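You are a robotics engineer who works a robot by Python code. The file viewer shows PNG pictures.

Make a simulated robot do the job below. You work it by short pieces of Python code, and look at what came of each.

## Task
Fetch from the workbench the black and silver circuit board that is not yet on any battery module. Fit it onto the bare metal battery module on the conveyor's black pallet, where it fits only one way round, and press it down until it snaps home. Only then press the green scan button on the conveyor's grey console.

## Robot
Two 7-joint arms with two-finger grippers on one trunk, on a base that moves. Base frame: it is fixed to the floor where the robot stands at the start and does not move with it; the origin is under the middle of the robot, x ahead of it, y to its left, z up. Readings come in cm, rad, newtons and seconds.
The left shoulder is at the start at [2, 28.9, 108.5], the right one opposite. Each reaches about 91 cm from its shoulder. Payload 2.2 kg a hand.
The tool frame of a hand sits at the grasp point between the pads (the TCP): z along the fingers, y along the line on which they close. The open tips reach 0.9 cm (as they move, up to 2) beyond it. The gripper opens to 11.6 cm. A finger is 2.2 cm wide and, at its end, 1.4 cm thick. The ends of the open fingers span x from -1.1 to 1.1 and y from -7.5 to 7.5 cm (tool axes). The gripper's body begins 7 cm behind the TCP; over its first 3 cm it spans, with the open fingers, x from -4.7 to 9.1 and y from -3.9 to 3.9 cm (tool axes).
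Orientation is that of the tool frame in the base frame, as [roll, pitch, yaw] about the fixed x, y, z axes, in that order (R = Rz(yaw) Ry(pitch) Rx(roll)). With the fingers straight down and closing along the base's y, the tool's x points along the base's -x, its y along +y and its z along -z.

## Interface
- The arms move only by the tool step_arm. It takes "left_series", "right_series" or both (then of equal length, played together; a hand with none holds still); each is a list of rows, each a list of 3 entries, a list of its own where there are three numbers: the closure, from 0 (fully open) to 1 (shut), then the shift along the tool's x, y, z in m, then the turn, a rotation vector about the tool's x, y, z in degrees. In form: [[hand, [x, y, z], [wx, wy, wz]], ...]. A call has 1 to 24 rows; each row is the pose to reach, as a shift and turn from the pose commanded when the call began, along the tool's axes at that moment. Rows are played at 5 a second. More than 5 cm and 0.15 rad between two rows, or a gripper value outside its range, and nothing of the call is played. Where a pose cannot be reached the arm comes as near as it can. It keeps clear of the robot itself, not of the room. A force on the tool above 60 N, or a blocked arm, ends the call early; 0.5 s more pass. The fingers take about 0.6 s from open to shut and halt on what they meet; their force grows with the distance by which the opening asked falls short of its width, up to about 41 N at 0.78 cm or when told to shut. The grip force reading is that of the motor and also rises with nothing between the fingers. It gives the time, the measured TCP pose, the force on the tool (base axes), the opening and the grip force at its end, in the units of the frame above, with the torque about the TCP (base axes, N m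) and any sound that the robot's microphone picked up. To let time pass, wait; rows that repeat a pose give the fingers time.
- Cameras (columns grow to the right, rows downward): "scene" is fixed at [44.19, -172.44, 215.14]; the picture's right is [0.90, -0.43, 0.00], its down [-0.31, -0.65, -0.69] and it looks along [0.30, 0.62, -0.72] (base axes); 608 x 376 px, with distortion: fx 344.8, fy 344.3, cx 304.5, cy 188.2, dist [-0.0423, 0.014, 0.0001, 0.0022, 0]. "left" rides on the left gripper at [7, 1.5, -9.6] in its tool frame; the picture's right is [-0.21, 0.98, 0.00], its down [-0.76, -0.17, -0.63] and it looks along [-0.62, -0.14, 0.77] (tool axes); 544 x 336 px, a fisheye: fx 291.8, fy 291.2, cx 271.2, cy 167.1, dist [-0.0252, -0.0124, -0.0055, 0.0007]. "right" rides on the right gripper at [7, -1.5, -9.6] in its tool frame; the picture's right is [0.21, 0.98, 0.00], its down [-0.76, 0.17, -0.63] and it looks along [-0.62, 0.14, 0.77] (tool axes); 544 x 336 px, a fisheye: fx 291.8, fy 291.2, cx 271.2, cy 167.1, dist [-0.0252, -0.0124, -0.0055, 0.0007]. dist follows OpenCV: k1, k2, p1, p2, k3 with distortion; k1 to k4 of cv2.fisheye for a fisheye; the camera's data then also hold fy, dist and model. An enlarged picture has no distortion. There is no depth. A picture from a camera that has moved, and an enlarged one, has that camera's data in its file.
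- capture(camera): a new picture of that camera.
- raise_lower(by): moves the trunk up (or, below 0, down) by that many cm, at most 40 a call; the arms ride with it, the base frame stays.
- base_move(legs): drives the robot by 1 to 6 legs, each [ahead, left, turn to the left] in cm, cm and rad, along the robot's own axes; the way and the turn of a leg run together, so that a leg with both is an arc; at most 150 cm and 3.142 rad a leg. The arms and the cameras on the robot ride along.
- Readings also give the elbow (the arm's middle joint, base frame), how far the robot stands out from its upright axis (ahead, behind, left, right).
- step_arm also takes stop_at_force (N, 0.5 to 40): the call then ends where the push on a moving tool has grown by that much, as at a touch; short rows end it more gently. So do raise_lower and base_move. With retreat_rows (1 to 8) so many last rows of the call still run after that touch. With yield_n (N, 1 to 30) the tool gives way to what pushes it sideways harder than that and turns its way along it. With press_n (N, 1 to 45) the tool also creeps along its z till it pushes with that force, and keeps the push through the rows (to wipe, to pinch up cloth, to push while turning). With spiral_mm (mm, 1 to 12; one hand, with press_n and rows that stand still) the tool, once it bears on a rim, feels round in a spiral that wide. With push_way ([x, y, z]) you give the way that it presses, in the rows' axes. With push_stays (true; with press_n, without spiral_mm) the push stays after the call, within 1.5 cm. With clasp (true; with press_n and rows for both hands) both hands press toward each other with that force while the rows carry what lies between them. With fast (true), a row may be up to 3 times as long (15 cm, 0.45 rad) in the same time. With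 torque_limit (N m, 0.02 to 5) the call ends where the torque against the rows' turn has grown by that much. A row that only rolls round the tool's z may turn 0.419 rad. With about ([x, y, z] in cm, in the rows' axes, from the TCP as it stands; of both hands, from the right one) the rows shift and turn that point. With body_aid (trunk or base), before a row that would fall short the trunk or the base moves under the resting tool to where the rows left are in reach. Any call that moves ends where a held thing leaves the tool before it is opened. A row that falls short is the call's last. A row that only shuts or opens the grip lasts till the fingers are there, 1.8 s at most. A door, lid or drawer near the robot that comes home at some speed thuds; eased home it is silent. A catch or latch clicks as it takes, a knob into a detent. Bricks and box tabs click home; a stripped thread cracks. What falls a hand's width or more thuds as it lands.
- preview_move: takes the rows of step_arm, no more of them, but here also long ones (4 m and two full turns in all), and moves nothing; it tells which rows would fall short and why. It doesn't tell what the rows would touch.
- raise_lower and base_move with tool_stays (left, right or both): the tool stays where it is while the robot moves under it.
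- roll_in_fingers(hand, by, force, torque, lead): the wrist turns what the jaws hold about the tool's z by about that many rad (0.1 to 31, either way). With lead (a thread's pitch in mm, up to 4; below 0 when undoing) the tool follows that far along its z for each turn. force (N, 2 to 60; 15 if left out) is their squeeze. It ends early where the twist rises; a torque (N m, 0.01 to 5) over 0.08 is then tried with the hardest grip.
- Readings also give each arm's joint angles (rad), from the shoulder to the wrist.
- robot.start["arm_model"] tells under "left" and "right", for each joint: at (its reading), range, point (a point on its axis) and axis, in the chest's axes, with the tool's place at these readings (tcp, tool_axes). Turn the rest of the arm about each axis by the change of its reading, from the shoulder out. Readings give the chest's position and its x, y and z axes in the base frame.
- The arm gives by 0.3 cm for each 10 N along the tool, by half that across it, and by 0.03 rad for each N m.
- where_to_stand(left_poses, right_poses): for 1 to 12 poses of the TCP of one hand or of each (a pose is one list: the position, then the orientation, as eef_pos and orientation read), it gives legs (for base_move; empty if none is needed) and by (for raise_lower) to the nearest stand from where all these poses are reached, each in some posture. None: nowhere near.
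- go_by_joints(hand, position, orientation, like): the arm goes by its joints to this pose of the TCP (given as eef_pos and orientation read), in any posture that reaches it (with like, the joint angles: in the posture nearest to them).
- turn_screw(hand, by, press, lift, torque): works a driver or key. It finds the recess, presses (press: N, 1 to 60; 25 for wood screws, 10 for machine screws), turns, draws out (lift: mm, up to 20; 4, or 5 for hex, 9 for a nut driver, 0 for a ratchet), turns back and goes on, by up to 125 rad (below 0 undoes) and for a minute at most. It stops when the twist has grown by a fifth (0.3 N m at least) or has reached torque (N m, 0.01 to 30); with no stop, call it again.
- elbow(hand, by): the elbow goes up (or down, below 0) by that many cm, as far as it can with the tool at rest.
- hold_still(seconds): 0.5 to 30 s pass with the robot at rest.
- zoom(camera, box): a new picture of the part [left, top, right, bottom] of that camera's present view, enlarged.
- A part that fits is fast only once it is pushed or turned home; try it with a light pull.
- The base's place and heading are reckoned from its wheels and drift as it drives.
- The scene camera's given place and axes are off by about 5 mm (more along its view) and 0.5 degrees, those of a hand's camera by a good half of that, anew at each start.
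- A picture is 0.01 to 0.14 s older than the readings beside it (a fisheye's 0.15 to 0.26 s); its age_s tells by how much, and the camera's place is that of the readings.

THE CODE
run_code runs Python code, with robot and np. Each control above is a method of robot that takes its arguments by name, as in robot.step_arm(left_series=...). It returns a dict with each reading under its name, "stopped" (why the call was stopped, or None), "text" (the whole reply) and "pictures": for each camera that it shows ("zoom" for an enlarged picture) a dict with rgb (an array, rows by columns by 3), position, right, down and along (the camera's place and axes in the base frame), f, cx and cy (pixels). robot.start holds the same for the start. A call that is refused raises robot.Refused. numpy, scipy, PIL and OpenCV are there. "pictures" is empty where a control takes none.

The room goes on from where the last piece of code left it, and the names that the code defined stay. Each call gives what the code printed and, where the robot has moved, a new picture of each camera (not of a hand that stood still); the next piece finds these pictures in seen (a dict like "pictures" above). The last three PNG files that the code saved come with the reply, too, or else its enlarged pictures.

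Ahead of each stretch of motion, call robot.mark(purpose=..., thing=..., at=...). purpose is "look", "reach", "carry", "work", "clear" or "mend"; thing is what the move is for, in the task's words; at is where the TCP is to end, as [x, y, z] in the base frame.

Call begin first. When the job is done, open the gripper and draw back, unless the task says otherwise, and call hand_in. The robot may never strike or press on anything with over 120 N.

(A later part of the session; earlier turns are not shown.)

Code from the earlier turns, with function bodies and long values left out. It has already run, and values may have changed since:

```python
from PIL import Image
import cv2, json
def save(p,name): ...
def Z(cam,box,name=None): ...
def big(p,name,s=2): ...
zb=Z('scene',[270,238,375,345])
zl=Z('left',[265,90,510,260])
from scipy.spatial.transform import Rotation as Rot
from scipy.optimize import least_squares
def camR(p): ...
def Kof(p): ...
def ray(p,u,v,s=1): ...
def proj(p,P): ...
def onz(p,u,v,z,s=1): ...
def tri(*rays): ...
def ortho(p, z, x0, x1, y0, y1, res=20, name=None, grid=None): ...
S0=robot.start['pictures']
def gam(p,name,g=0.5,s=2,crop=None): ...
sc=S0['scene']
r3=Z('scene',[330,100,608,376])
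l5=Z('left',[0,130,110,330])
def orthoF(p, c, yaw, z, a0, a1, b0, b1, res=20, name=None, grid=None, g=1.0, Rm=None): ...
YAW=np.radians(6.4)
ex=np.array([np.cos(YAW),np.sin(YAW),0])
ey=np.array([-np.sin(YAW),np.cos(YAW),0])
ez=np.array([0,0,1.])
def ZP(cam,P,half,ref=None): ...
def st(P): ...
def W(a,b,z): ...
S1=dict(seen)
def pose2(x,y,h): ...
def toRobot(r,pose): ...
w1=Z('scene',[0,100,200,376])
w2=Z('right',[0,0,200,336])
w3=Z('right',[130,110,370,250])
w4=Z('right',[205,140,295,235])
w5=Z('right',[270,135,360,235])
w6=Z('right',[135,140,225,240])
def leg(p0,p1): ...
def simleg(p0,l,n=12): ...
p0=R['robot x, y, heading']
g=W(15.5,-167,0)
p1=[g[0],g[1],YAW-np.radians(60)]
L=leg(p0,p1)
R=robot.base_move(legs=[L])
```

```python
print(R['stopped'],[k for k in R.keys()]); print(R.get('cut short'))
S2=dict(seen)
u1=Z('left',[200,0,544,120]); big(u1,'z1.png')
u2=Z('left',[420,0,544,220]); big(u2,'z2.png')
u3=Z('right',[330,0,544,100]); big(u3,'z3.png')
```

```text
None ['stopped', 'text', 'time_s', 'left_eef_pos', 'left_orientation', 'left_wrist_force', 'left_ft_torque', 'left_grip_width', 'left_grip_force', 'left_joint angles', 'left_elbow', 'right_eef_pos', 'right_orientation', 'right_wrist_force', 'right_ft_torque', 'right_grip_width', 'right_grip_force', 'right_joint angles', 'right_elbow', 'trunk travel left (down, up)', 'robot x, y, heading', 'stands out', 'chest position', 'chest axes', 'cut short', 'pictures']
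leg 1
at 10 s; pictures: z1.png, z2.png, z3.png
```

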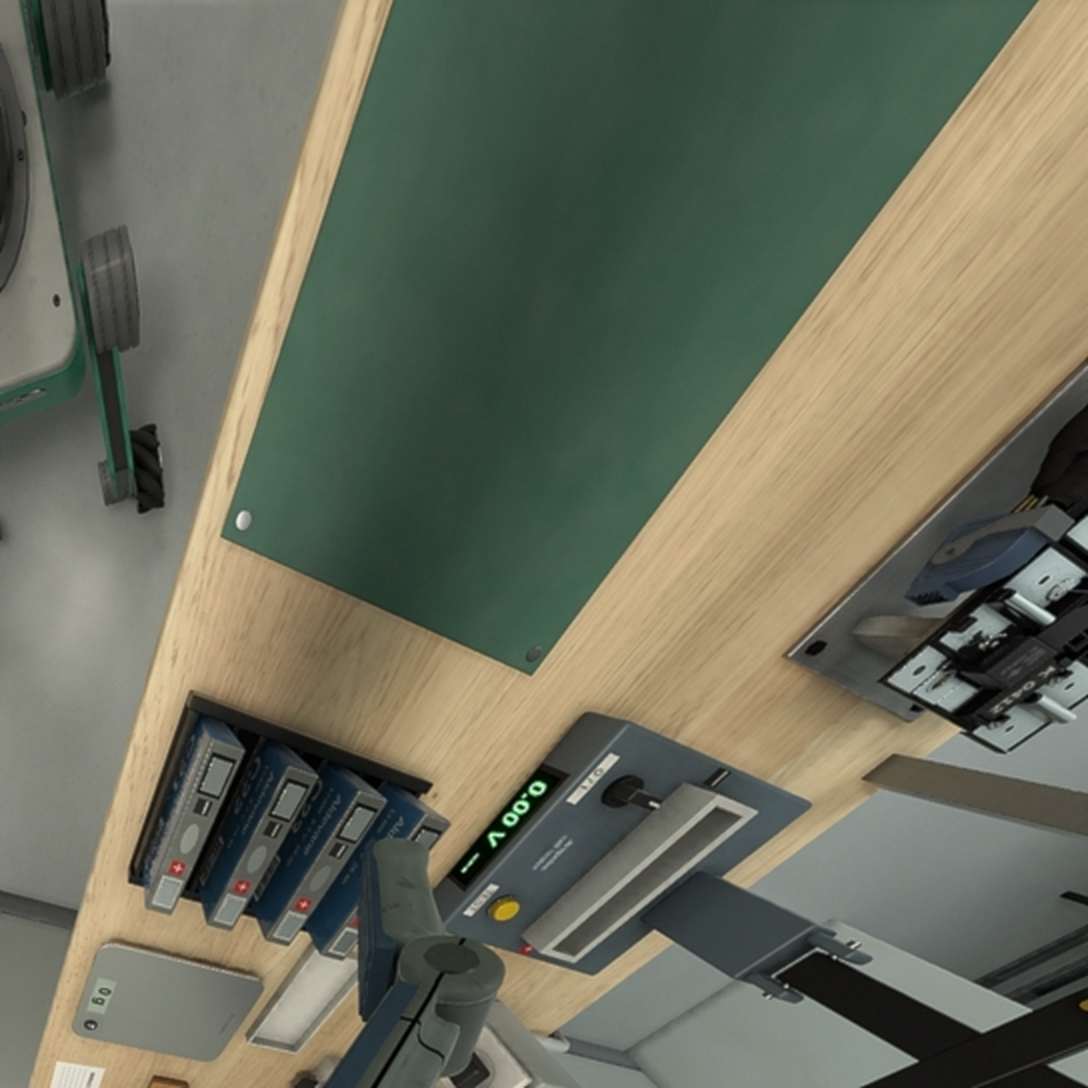

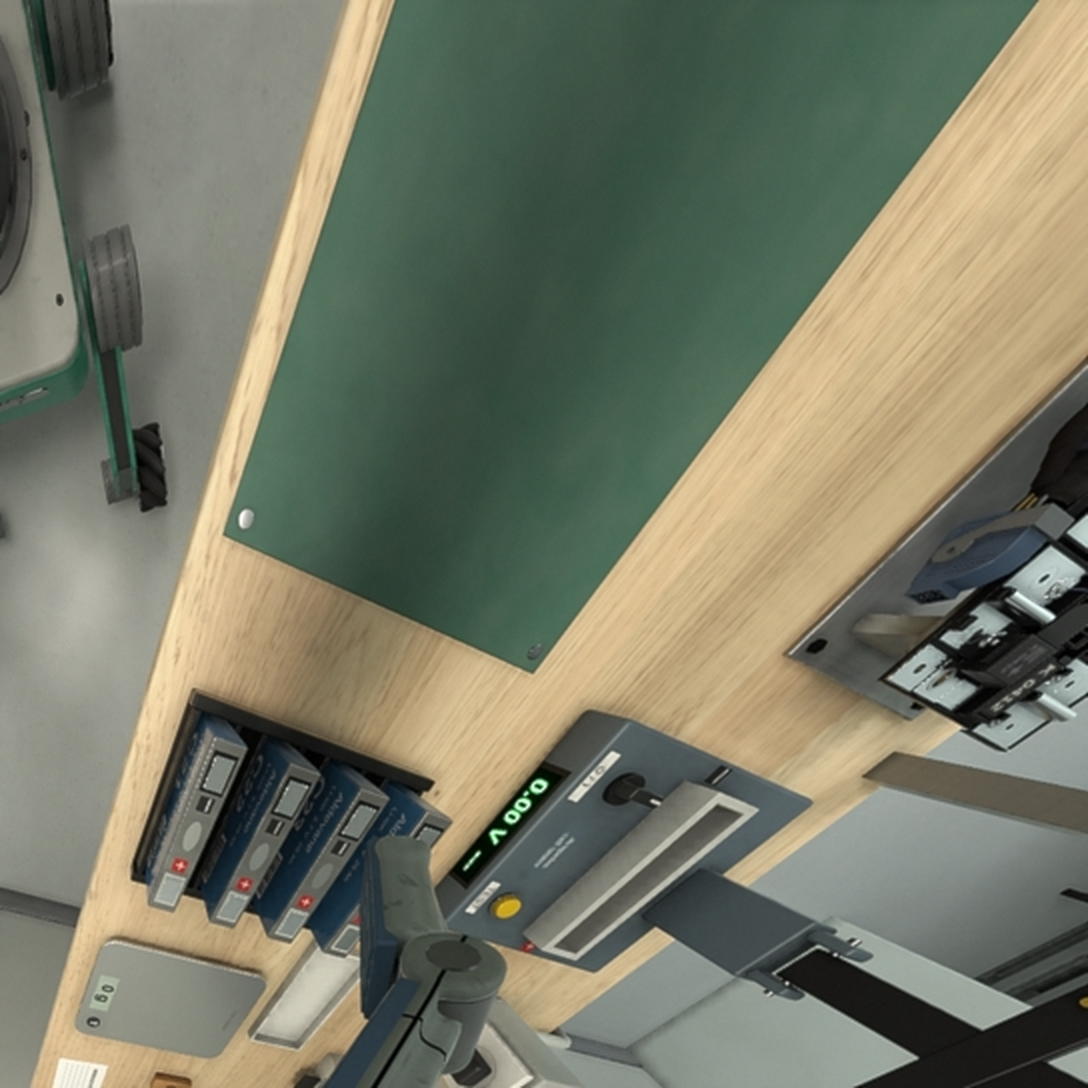

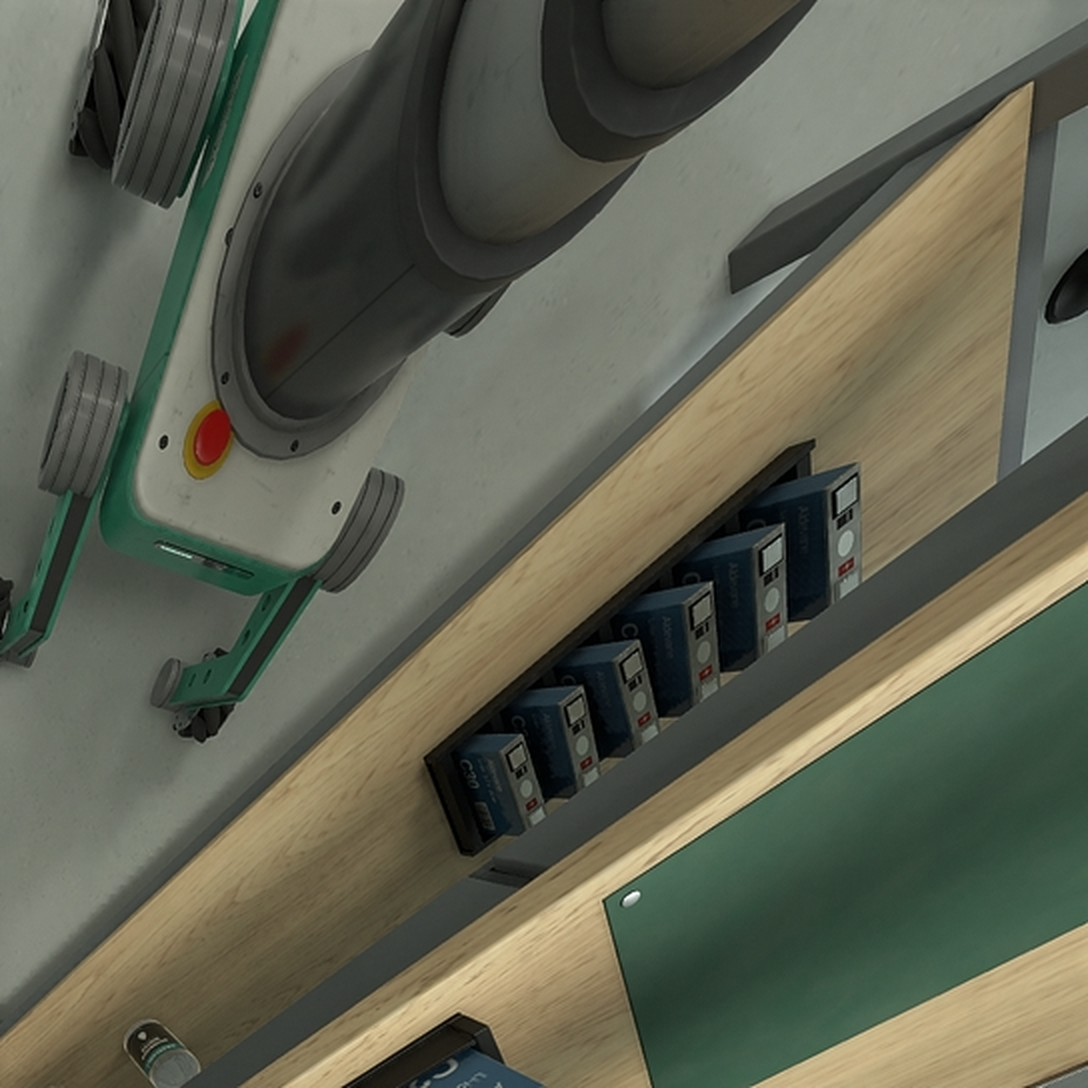

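```python
print('board corner',st(onz(u1,880,682,94,2)),'far',st(onz(u1,1003,753,94,2)),'mat',st(onz(u1,221,537,86,2)),st(onz(u1,531,675,86,2)))
def pose(R,h): return np.array(R[h+'_eef_pos'],float),Rot.from_euler('xyz',R[h+'_orientation'])
def Rtool(xdir,zdir=(0,0,-1)):
    z=np.array(zdir,float); z/=np.linalg.norm(z); x=np.array(xdir,float); x=x-z*(x@z); x/=np.linalg.norm(x)
    return Rot.from_matrix(np.array([x,np.cross(z,x),z]).T)
def rel(p0,R0,p,Rr,g):
    return [float(g),[float(v) for v in R0.inv().apply(p-p0)/100],[float(v) for v in np.degrees((R0.inv()*Rr).as_rotvec())]]
from math import comb
def path(p0,R0,ctrl,R1,g0,g1,n=None,vmax=4.0,wmax=0.12):
    pts=[np.array(p0,float)]+[np.array(c,float) for c in ctrl]; m=len(pts)-1
    tt=np.linspace(0,1,200); B=sum(comb(m,i)*np.outer(tt**i*(1-tt)**(m-i),pts[i]) for i in range(m+1))
    s=np.r_[0,np.cumsum(np.linalg.norm(np.diff(B,axis=0),axis=1))]; Lg=s[-1]
    rv=(R0.inv()*R1).as_rotvec()
    if n is None: n=int(min(24,max(2,np.ceil(1.3*max(Lg/vmax,np.linalg.norm(rv)/wmax)))))
    v=np.minimum(1,np.minimum(np.arange(n)+.7,np.arange(n)[::-1]+.7)/max(1,n*.25)); f=np.cumsum(v)/v.sum()
    rows=[]
    for fi in f:
        p=np.array([np.interp(fi*Lg,s,B[:,k]) for k in range(3)]) if Lg>1e-6 else pts[0]
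        rows.append(rel(pts[0],R0,p,R0*Rot.from_rotvec(rv*fi),g0+(g1-g0)*fi))
    return rows
AM=robot.start['arm_model']
def fk(R,h,q=None):
    m=AM[h]; q=np.array(R[h+'_joint angles'] if q is None else q); T=np.eye(4); pts=[]
    for i in range(7):
        p=np.array(m['point'][i]); pts.append(T[:3,:3]@p+T[:3,3])
        Rm=Rot.from_rotvec(np.array(m['axis'][i])*(q[i]-m['at'][i])).as_matrix(); A=np.eye(4);A[:3,:3]=Rm;A[:3,3]=p-Rm@p; T=T@A
    pts.append(T[:3,:3]@np.array(m['tcp'])+T[:3,3])
    C=np.array(R['chest axes']).T
    return np.array([C@p+np.array(R['chest position']) for p in pts])
print(np.array([st(p) for p in fk(R,'left')]))
RG=Rtool(ey)
pL,RL=pose(R,'left')
print(robot.preview_move(left_series=[rel(pL,RL,W(84,-169,101),RG,.45),rel(pL,RL,W(102,-169,98.5),RG,.45),rel(pL,RL,W(102,-169,95.5),RG,.45),rel(pL,RL,W(104,-169,95.5),RG,.45)])['text'])
```

```text
board corner [  93.986 -183.81    94.   ] far [ 108.657 -183.856   94.   ] mat [  49.387 -189.949   86.   ] [  77.226 -189.721   86.   ]
[[  33.853 -157.964  108.459]
 [  40.164 -154.296  108.457]
 [  40.751 -157.51   118.874]
 [  42.431 -167.956  142.261]
 [  43.691 -178.974  143.876]
 [  46.12  -201.466  140.715]
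 [  46.122 -201.462  135.215]
 [  46.144 -201.44   119.955]]
every row is in reach
at 10 s; pictures: scene
```

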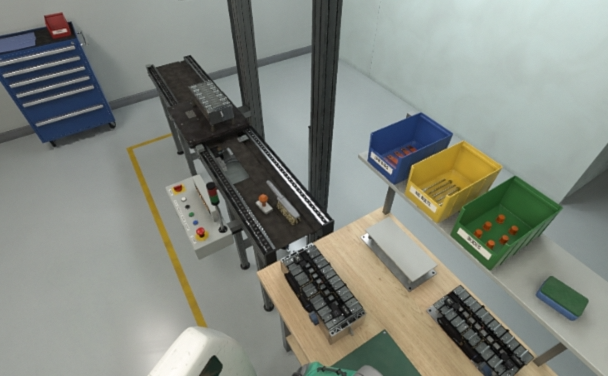

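```python
robot.mark(purpose='reach',thing='black and silver circuit board on the workbench',at=[float(v) for v in W(101.4,-168.1,95.6)])
rows=path(pL,RL,[W(64,-180,106),W(83,-168.5,101)],RG,0,0.45); print(len(rows))
R=robot.step_arm(left_series=rows); print(R['text'])
print(np.array([st(p) for p in fk(R,'left')]))
```

```text
18
time_s: 14.3
left_eef_pos: [101.36, -158.2, 100.98]
left_orientation: [3.139, 0.0, 1.687]
left_wrist_force: [0.8, 0.4, -0.2]
left_ft_torque: [-0.05, 0.0, 0.0]
left_grip_width: 6.18
left_grip_force: 0.1
left_joint angles: [2.789, 1.576, 0.738, 1.866, -1.463, -1.939, -0.211]
left_elbow: [88.02, -129.58, 109.39]
right_eef_pos: [36.28, -220.81, 120.7]
right_orientation: [-3.141, -0.002, 2.21]
right_wrist_force: [1.2, 0.3, -0.4]
right_ft_torque: [-0.02, 0.01, -0.02]
right_grip_width: 11.42
right_grip_force: 0.0
right_joint angles: [2.911, 0.037, -0.016, 1.48, -0.03, -1.431, -0.019]
right_elbow: [16.21, -193.32, 143.18]
left joints allow a turn about the tool's z of: [2.793, -3.142]
trunk travel left (down, up): [-22.8, 26.2]
robot x, y, heading: [32.6, -164.33, -0.939]
stands out: [52.1, 31.2, 71.8, 38.1]
chest position: [33.11, -164.53, 108.4]
chest axes: [[0.5959, -0.803, -0.0027], [0.803, 0.5959, -0.0027], [0.0038, -0.0006, 1.0]]
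[[  34.12  -157.72   108.427]
 [  40.431 -154.05   108.397]
 [  49.862 -148.553  108.307]
 [  73.328 -138.196  109.266]
 [  78.48  -147.21   113.485]
 [  83.013 -168.009  121.768]
 [  83.018 -168.026  116.267]
 [  83.047 -168.062  101.007]]
at 14 s; pictures: scene, left
```

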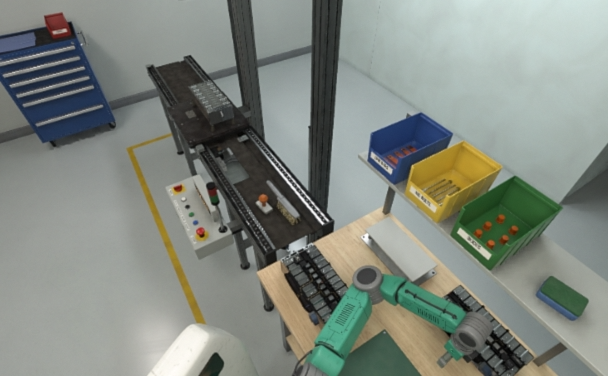

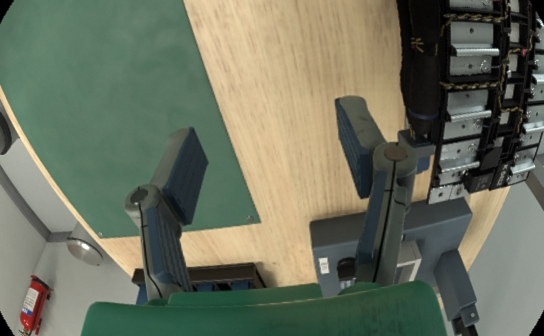

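```python
S3=dict(seen); R3=R
v1=Z('left',[400,0,544,210]); gam(v1,'z1.png',0.7)
v2=Z('left',[150,80,400,235]); gam(v2,'z2.png',0.7)
orthoF(v1,W(101.4,-168.1,0),YAW,93.8,-12,9,-17,9,res=42,name='z3.png',grid=1,g=.6);
```

```text
at 14 s; pictures: z1.png, z2.png, z3.png
```

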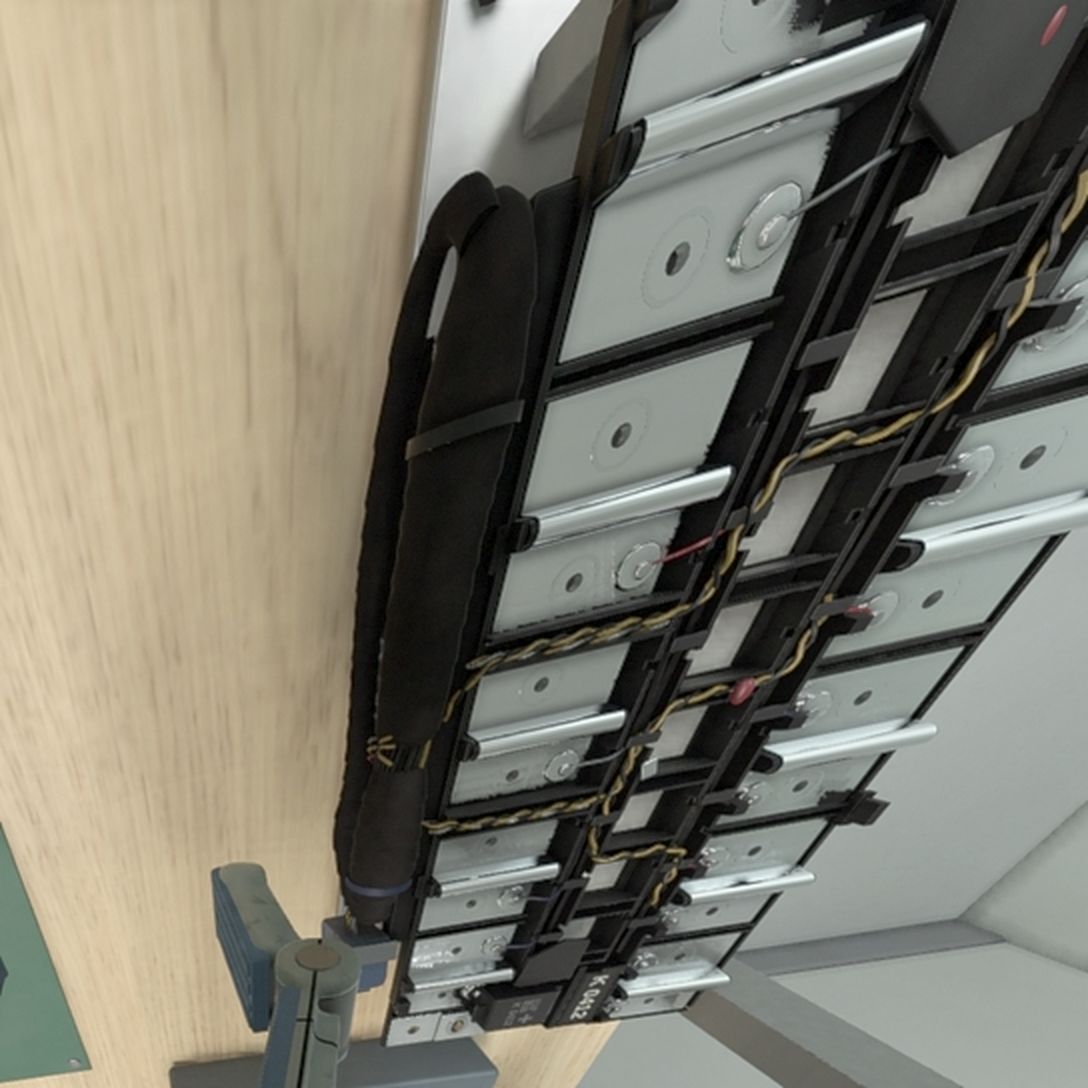

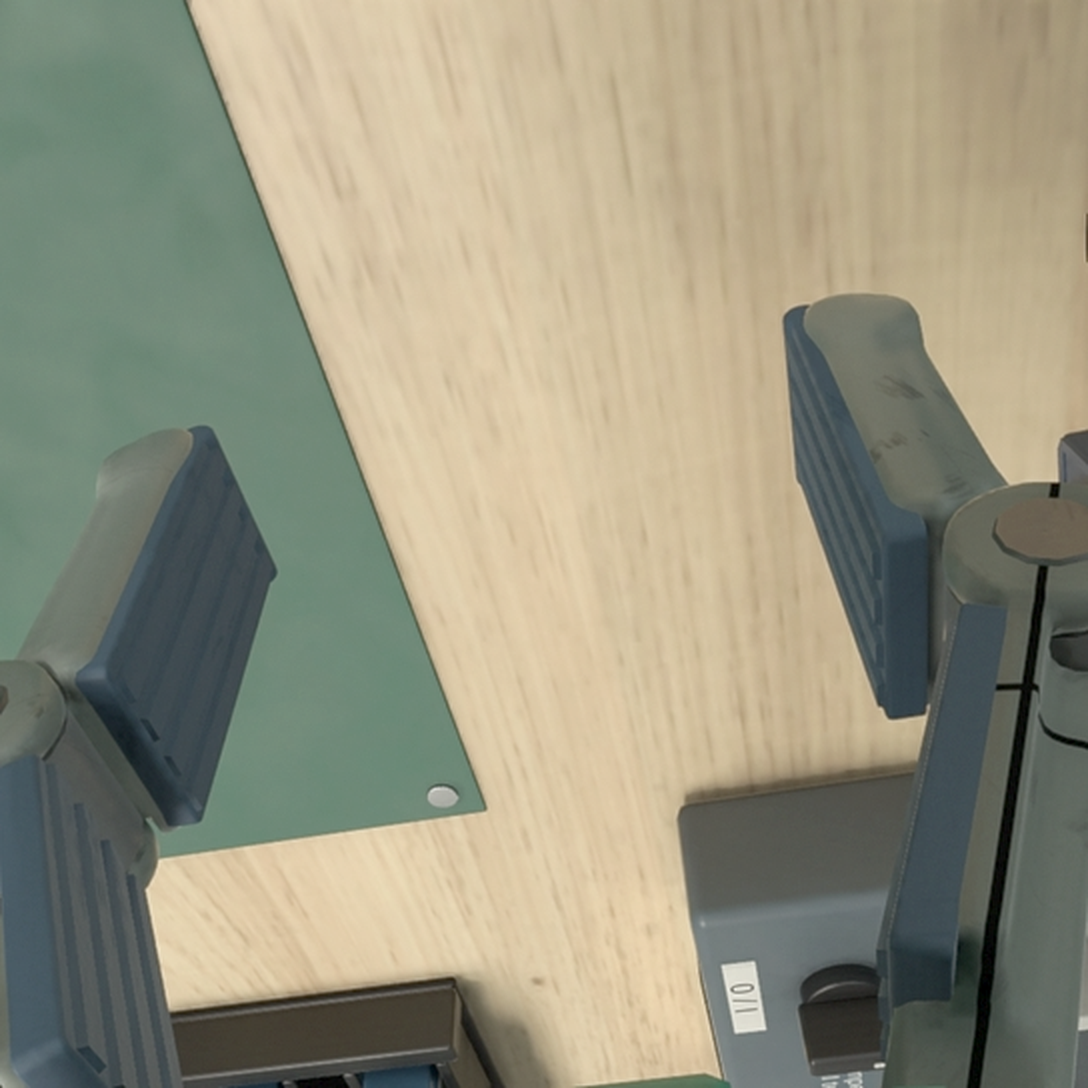

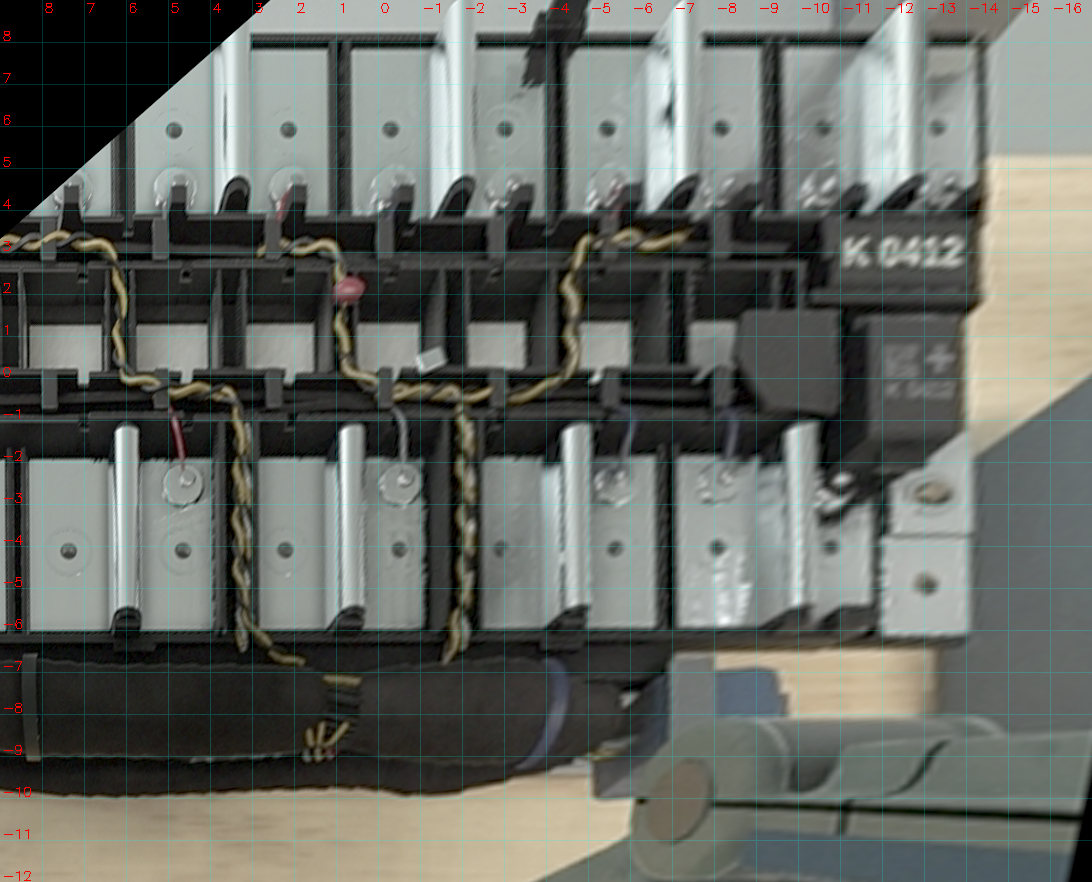

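```python
def P2(uv,s=2): return (np.array(uv,float)+.5)/s-.5
pL,RL=pose(R,'left'); hw=R['left_grip_width']/2
obs=P2([(784,310),(796,480),(887,535),(880,710),(207,424),(278,575),(103,690),(205,812)])
def padpts(x):
    dx,dy,zt,Lp,wx=x
    return np.array([[dx+sx*wx,dy+sy*hw,zt-k*Lp] for sy in (1,-1) for k in (0,1) for sx in (1,-1)])
s_=least_squares(lambda x:(proj(v2,pL+RL.apply(padpts(x)))-obs).ravel(),[0,0,1.9,3.7,1.1]); print('pads',s_.x,np.abs(s_.fun).max())
PITCH=5.3
def holes(ha=5.15,hb=1.39):
    H=[(-ha,k*PITCH+s*hb,0) for k in range(-2,3) for s in (-1,1)]+[(ha,(k+.5)*PITCH+s*hb,0) for k in range(-3,3) for s in (-1,1)]
    return np.array(H)
def findholes(p,c,Rm,win=0.5,idx=None,show=None):
    out=[];res=50;tiles=[]
    yy,xx=np.mgrid[-16:17,-16:17]; T=(np.hypot(xx,yy)>10).astype(np.float32); T=cv2.GaussianBlur(T,(0,0),1.5)
    for i,h in enumerate(holes()):
        if idx is not None and i not in idx: continue
        C=c+Rm@h; uv=proj(p,C)[0]; Hh,Ww=p['rgb'].shape[:2]
        if not(6<uv[0]<Ww-6 and 6<uv[1]<Hh-6) or (C-p['position'])@p['along']<0: continue
        w=win+.32
        im=orthoF(p,C,0,C[2],-w-1e-6,w,-w-1e-6,w,res=res,Rm=Rm).mean(2).astype(np.float32)
        m=cv2.matchTemplate(im,T,cv2.TM_CCOEFF_NORMED); _,mx,_,(u,v)=cv2.minMaxLoc(m)
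        a=w-(v+16)/res; b=w-(u+16)/res
        if mx>.7: out.append((i,proj(p,C+Rm@np.array([a,b,0]))[0],p,mx))
    return out
def fitboard(obs,c,Rm,free=False,flat=False):
    def f(x):
        H=holes(*x[6:8]) if free else holes()
        rv=x[3:6]*([0,0,1] if flat else [1,1,1]); Rn=Rot.from_rotvec(rv).as_matrix()@Rm
        return np.concatenate([(proj(p,c+x[:3]+Rn@H[i])[0]-uv)/p['f']*np.linalg.norm(c-p['position']) for i,uv,p,_ in obs])
    s=least_squares(f,np.r_[np.zeros(6),5.15,1.39] if free else np.zeros(6),loss='soft_l1',f_scale=.02)
    return c+s.x[:3],Rot.from_rotvec(s.x[3:6]*([0,0,1] if flat else [1,1,1])).as_matrix()@Rm,np.sqrt((s.fun**2).mean()),s.x[6:]
Rst=Rot.from_euler('z',YAW).as_matrix()
c0=W(101.4+.9,-168.1+.95,93.8); cam=v1['position']; c0=cam+(c0-cam)*1.033
ob=findholes(v1,c0,Rst); print([(o[0],round(o[3],2)) for o in ob])
for fr in (True,False):
    cB,RB,e,xx_=fitboard(ob,c0,Rst,free=fr); print(st(cB),Rot.from_matrix(Rst.T@RB).as_rotvec(degrees=True),e,xx_)
```

```text
pads [ 0.737 -0.082  1.049  3.764  0.969] 9.863267404600833
[(0, 0.9), (1, 0.94), (2, 0.94), (3, 0.9), (4, 0.94), (5, 0.98), (6, 0.97), (7, 0.95), (8, 0.93), (10, 0.94), (11, 0.91), (12, 0.96), (13, 0.97), (14, 0.98), (15, 0.99), (16, 0.98), (17, 0.98)]
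[ 102.813 -167.375   93.326] [ 0.166 -0.237  0.418] 0.014105312438205054 [5.117 1.399]
[ 102.847 -167.384   93.3  ] [ 0.1   -0.041  0.317] 0.025542889856615243 []
at 14 s; pictures: none, as the robot has not moved
```

```python
def overlay(p,polys,name,s=2,g=0.7):
    im=(255*(p['rgb']/255.)**g).astype(np.uint8); im=cv2.resize(im,None,fx=s,fy=s,interpolation=cv2.INTER_CUBIC)
    for P,col in polys:
        uv=(proj(p,P)+.5)*s-.5
        cv2.polylines(im,[np.round(uv*16).astype(np.int32)],False,col,1,cv2.LINE_AA,4)
    save(im,name); return im
def padpoly(pL,RL,hw,zt=1.85,dx=0,dy=0):
    return [(pL+RL.apply([[dx+1.1,dy+s*hw,zt],[dx-1.1,dy+s*hw,zt],[dx-1.1,dy+s*hw,zt-3.75],[dx+1.1,dy+s*hw,zt-3.75],[dx+1.1,dy+s*hw,zt],[dx+1.1,dy+s*(hw+1.4),zt]]),(255,0,0)) for s in (1,-1)]
overlay(v2,padpoly(pL,RL,hw),'z1.png');
v3=Z('left',[160,115,225,180]); overlay(v3,padpoly(pL,RL,hw),'z2.png');
v4=Z('left',[320,85,385,150]); overlay(v4,padpoly(pL,RL,hw),'z3.png');
print(RL.inv().apply(v2['position']-pL))
```

```text
[ 7.234  1.534 -9.516]
at 14 s; pictures: z1.png, z2.png, z3.png
```

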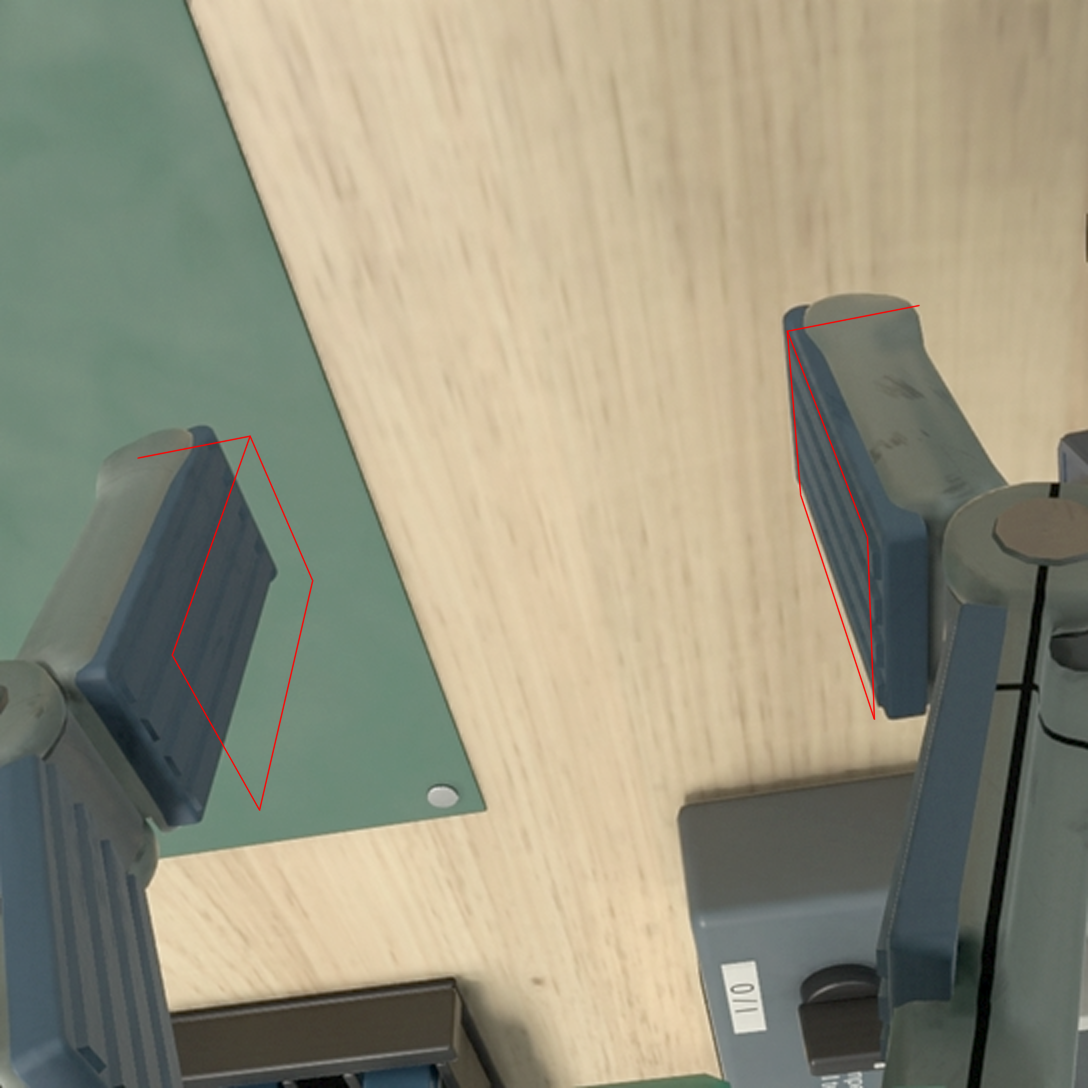

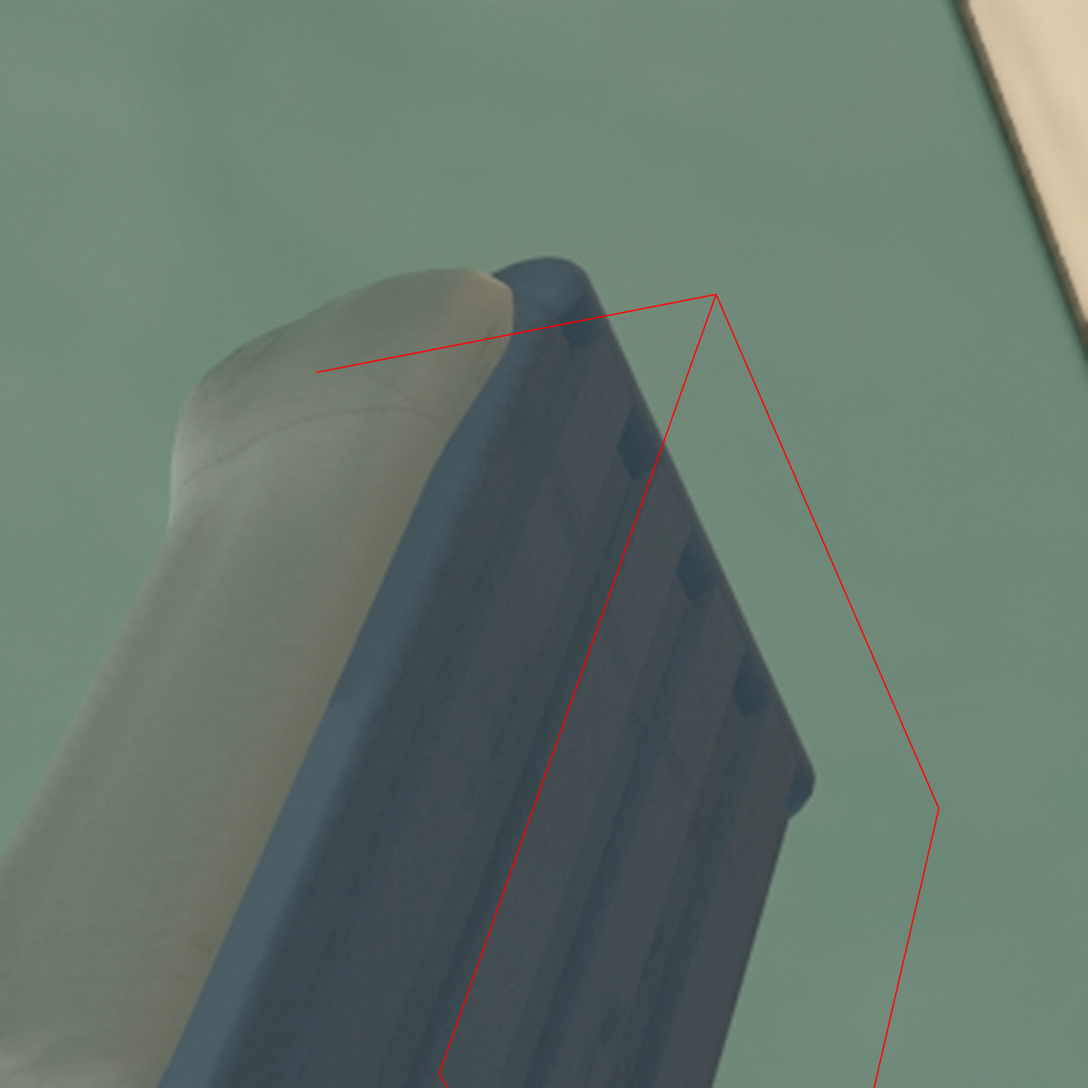

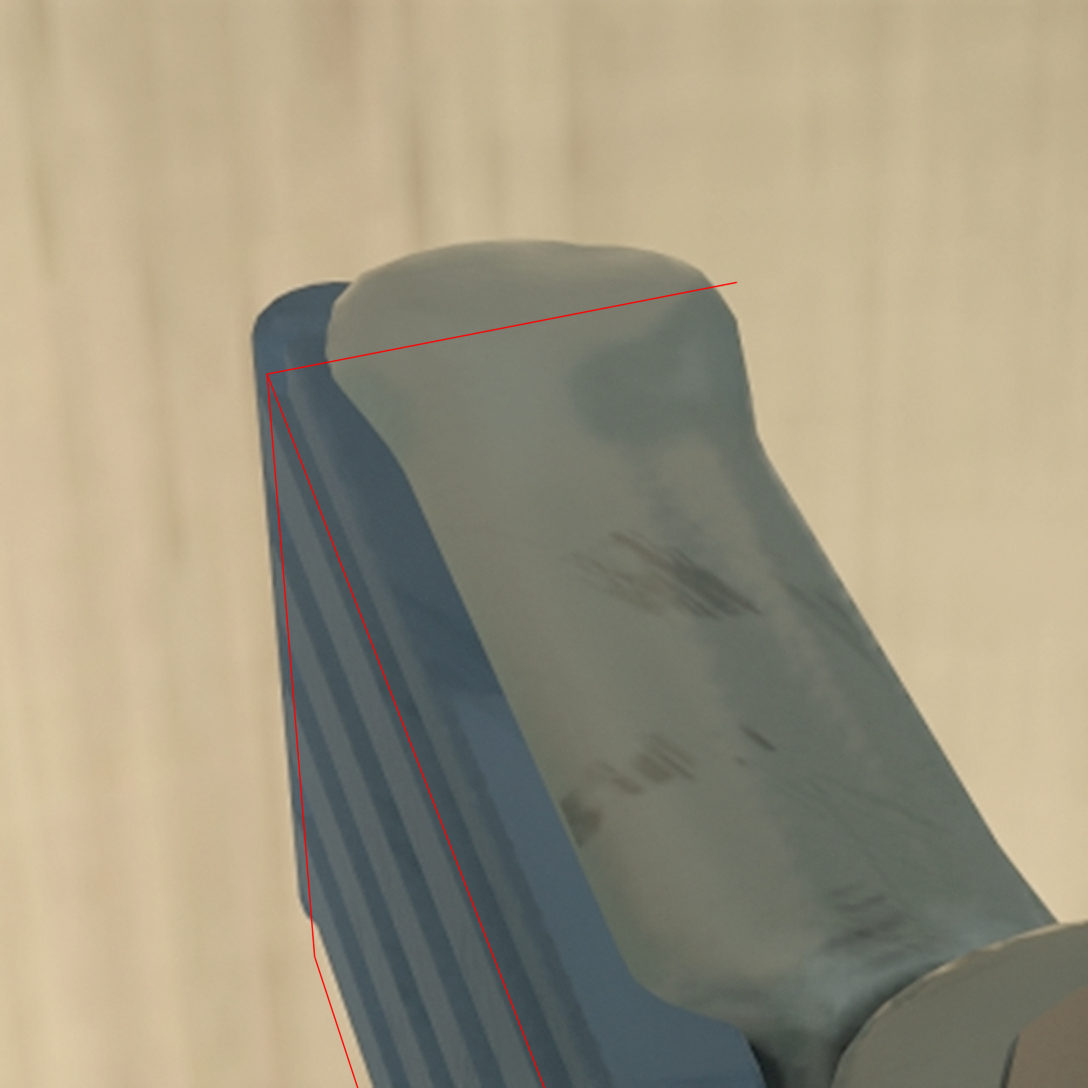

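```python
pS,RS=pose(robot.start,'left')
Rct=(RS.inv().as_matrix()@camR(zl)); print(Rct.T); print((RL.inv().as_matrix()@camR(v2)).T)
def intool(p,cpos,Rc=None):
    Rc=Rct if Rc is None else Rc
    q=dict(p); q['position']=np.array(cpos,float); q['right'],q['down'],q['along']=Rc.T; return q
im=S0['left']['rgb']
a=Image.fromarray(S2['left']['rgb']).crop((85,140,185,250)).resize((800,880),Image.BICUBIC)
b=Image.fromarray(S1['left']['rgb']).crop((385,85,485,215)).resize((800,1040),Image.BICUBIC)
c=Image.new('RGB',(1600,1040)); c.paste(a,(0,0)); c.paste(b,(800,0)); gam(np.array(c),'z1.png',.7,1)
gam(l5,'z2.png',.7,8,crop=(330,20,420,130))
gam(zl,'z3.png',.7,5,crop=(220,120,330,330))
```

```text
[[-0.215  0.977  0.001]
 [-0.759 -0.166 -0.63 ]
 [-0.615 -0.136  0.777]]
[[-0.215  0.977  0.   ]
 [-0.757 -0.166 -0.632]
 [-0.617 -0.136  0.775]]
at 14 s; pictures: z1.png, z2.png, z3.png
```

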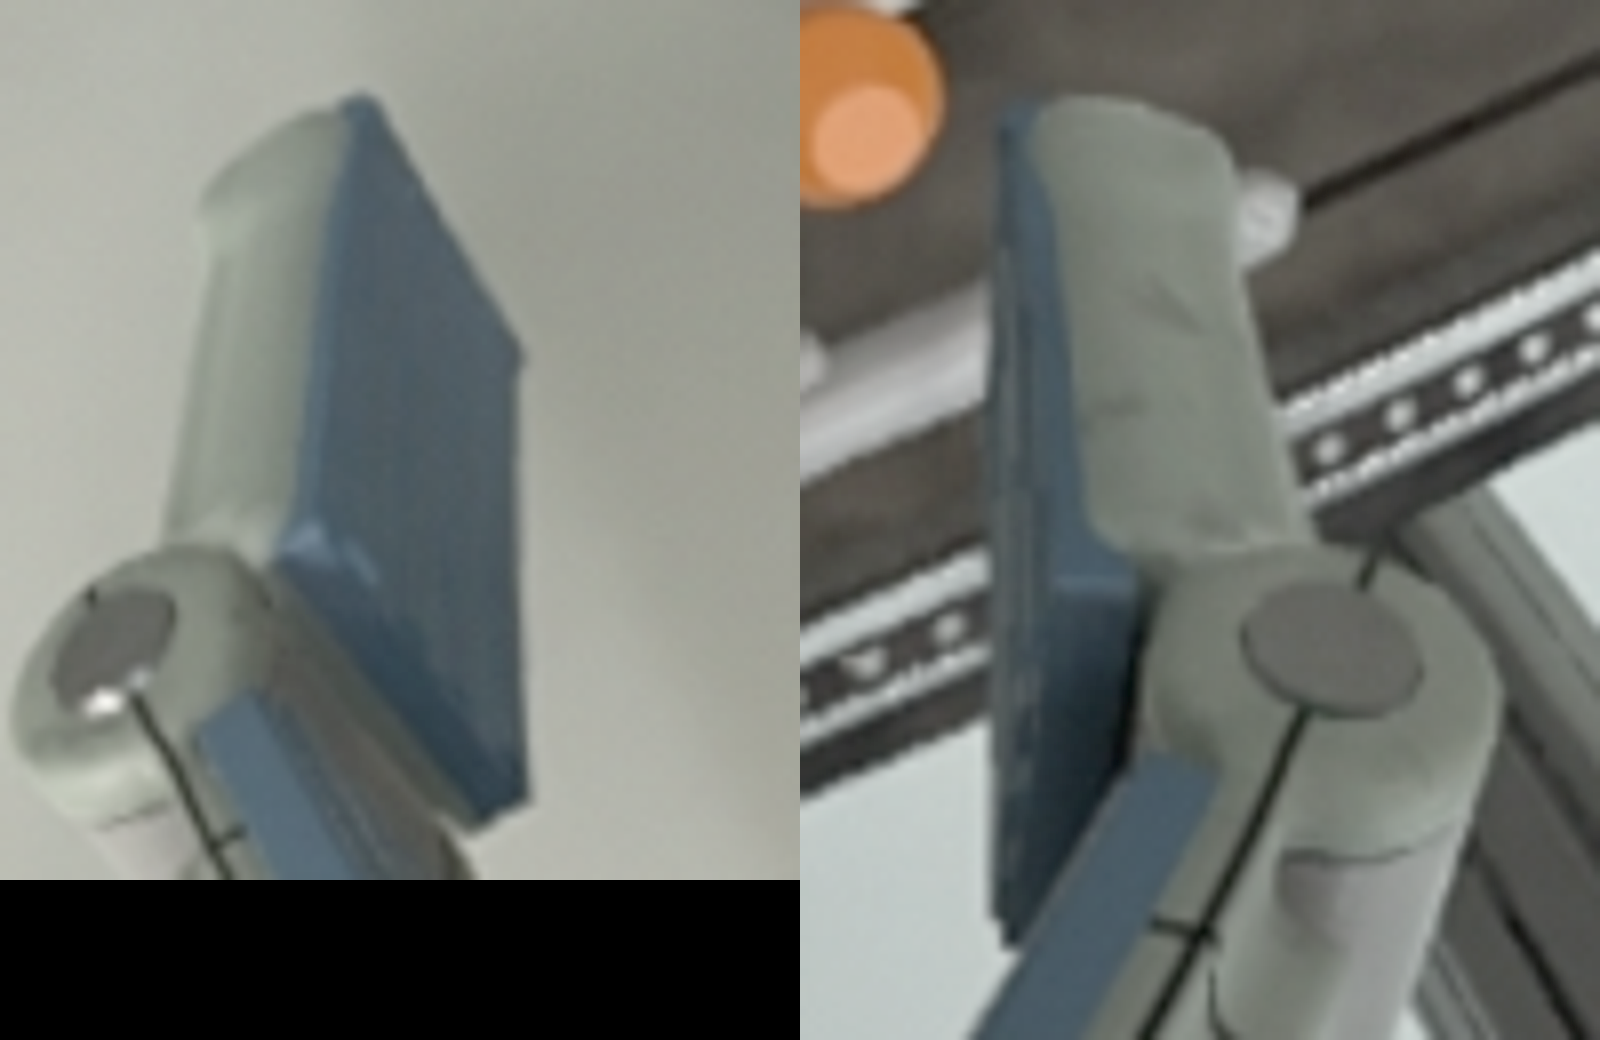

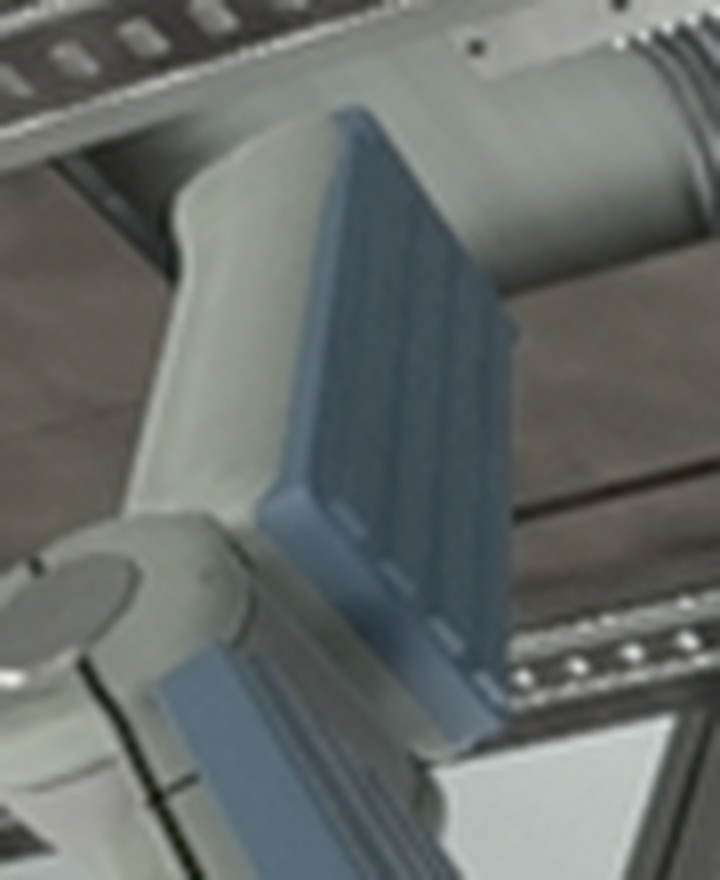

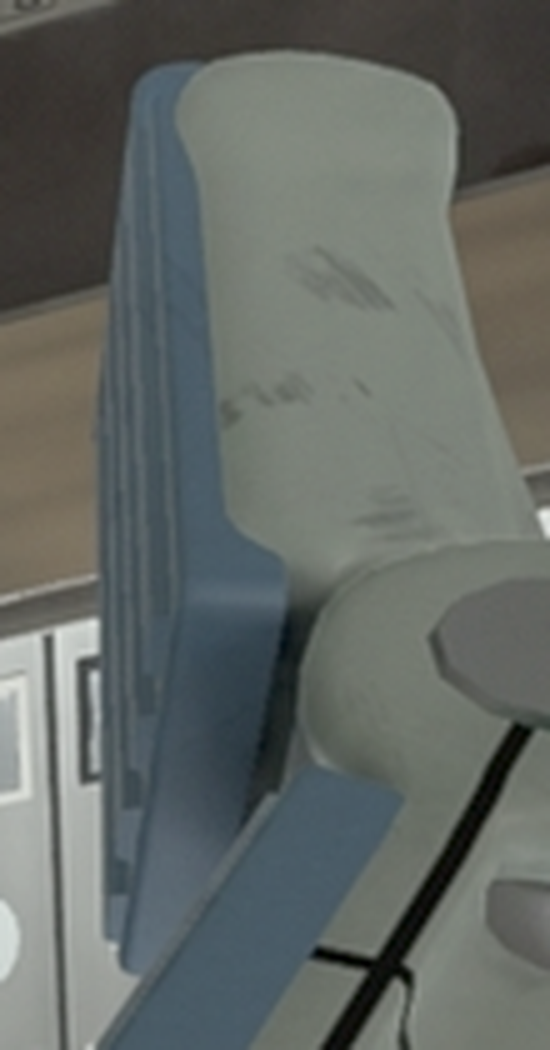

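```python
C0=[7,1.5,-9.6]
def tiprays(lst): return [ray(intool(p,C0),u,v,s) for p,u,v,s in lst]
openr=tiprays([(zl,220*5+138,120*5+68,5),(zl,220*5+94,120*5+440,5),(l5,330*8+365,20*8+103,8),(l5,330*8+522,20*8+335,8)])
midr=tiprays([(v4,250,305,2),(v4,300,915,2),(v3,578,250,2),(v3,820,785,2)])
for nm,rr in (('open',openr),('mid',midr)):
    for zt in (0.5,0.7,0.9,1.3,1.5,1.7,1.9):
        P=np.array([o+d*(zt-o[2])/d[2] for o,d in rr])
        print(nm,zt,'x',P[:,0],'y',P[:,1],'width',round((P[:2,1]-P[2:,1]).mean(),2),'centre',P.mean(0)[:2])
```

```text
open 0.5 x [ 1.366 -0.799  1.336 -0.823] y [ 6.047  6.051 -6.445 -6.444] width 12.49 centre [ 0.27  -0.198]
open 0.7 x [ 1.255 -0.954  1.224 -0.978] y [ 6.137  6.141 -6.602 -6.601] width 12.74 centre [ 0.137 -0.231]
open 0.9 x [ 1.143 -1.108  1.112 -1.133] y [ 6.227  6.231 -6.759 -6.759] width 12.99 centre [ 0.003 -0.265]
open 1.3 x [ 0.92  -1.417  0.887 -1.443] y [ 6.407  6.412 -7.074 -7.073] width 13.48 centre [-0.263 -0.332]
open 1.5 x [ 0.808 -1.572  0.775 -1.598] y [ 6.497  6.502 -7.231 -7.231] width 13.73 centre [-0.396 -0.366]
open 1.7 x [ 0.697 -1.726  0.663 -1.753] y [ 6.587  6.592 -7.389 -7.388] width 13.98 centre [-0.53  -0.399]
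open 1.9 x [ 0.585 -1.88   0.551 -1.908] y [ 6.677  6.682 -7.546 -7.545] width 14.22 centre [-0.663 -0.433]
mid 0.5 x [ 1.796 -0.204  1.807 -0.195] y [ 2.848  2.845 -2.939 -2.94 ] width 5.79 centre [ 0.801 -0.047]
mid 0.7 x [ 1.693 -0.347  1.704 -0.337] y [ 2.875  2.872 -3.027 -3.028] width 5.9 centre [ 0.678 -0.077]
mid 0.9 x [ 1.59  -0.49   1.601 -0.48 ] y [ 2.902  2.898 -3.115 -3.116] width 6.02 centre [ 0.556 -0.108]
mid 1.3 x [ 1.384 -0.775  1.395 -0.764] y [ 2.955  2.952 -3.291 -3.292] width 6.24 centre [ 0.31  -0.169]
mid 1.5 x [ 1.281 -0.918  1.293 -0.907] y [ 2.982  2.978 -3.379 -3.38 ] width 6.36 centre [ 0.187 -0.2  ]
mid 1.7 x [ 1.178 -1.06   1.19  -1.049] y [ 3.008  3.005 -3.467 -3.468] width 6.47 centre [ 0.065 -0.23 ]
mid 1.9 x [ 1.075 -1.203  1.087 -1.192] y [ 3.035  3.031 -3.554 -3.556] width 6.59 centre [-0.058 -0.261]
at 14 s; pictures: none, as the robot has not moved
```

```python
CL=np.array([7,1.75,-9.6])
Rct=Rot.from_matrix((Rct+RL.inv().as_matrix()@camR(v2))/2).as_matrix()
def mountL(p,R):
    pL,RL=pose(R,'left'); return intool(p,pL+RL.apply(CL),RL.as_matrix()@Rct)
v1m=mountL(v1,R); ob=[(i,uv,v1m,m) for i,uv,_,m in ob]
def holes(ha=5.12,hb=1.40):
    H=[(-ha,k*PITCH+s*hb,0) for k in range(-2,3) for s in (-1,1)]+[(ha,(k+.5)*PITCH+s*hb,0) for k in range(-3,3) for s in (-1,1)]
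    return np.array(H)
cB,RB,e,_=fitboard(ob,cB,RB); print(st(cB),Rot.from_matrix(Rst.T@RB).as_rotvec(degrees=True),e)
GB=-1.325
tgt=cB+RB@np.array([0,GB,0])+ez*3.9
RG=Rtool(RB[:,1])
robot.mark(purpose='reach',thing='black and silver circuit board on the workbench',at=[float(v) for v in tgt-ez*2.1])
rows=path(pL,RL,[tgt-ex*3+ez*1.8,tgt],RG,.45,.45,vmax=3.2); print(len(rows))
R=robot.step_arm(left_series=rows); print(R['text'])
print(np.array([st(p) for p in fk(R,'left')]))
```

```text
[ 103.031 -167.585   93.396] [ 0.237 -0.208  0.407] 0.014064414515278328
9
time_s: 17.3
left_eef_pos: [121.1, -156.32, 97.38]
left_orientation: [-3.141, 0.0, 1.686]
left_wrist_force: [-0.4, 0.7, 0.3]
left_ft_torque: [0.01, 0.02, 0.01]
left_grip_width: 6.18
left_grip_force: 0.0
left_joint angles: [2.311, 1.197, 0.721, 0.977, -1.286, -1.587, -0.848]
left_elbow: [91.57, -139.41, 117.0]
right_eef_pos: [36.27, -220.8, 120.71]
right_orientation: [-3.141, -0.002, 2.21]
right_wrist_force: [-0.5, 0.3, 0.7]
right_ft_torque: [-0.03, -0.02, 0.02]
right_grip_width: 11.42
right_grip_force: 0.1
right_joint angles: [2.915, 0.037, -0.016, 1.482, -0.03, -1.429, -0.019]
right_elbow: [16.29, -193.18, 143.16]
left joints allow a turn about the tool's z of: [2.094, -3.84]
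trunk travel left (down, up): [-22.8, 26.2]
robot x, y, heading: [32.61, -164.33, -0.939]
stands out: [52.1, 31.1, 83.3, 38.1]
chest position: [33.29, -164.65, 108.29]
chest axes: [[0.5958, -0.8031, -0.0032], [0.8031, 0.5958, -0.003], [0.0043, -0.0007, 1.0]]
[[  34.288 -157.862  108.31 ]
 [  40.598 -154.192  108.278]
 [  50.875 -151.631  110.926]
 [  75.708 -148.605  116.676]
 [  85.78  -153.396  117.769]
 [ 102.993 -168.405  118.236]
 [ 103.002 -168.434  112.736]
 [ 103.033 -168.499   97.475]]
at 17 s; pictures: scene, left
```

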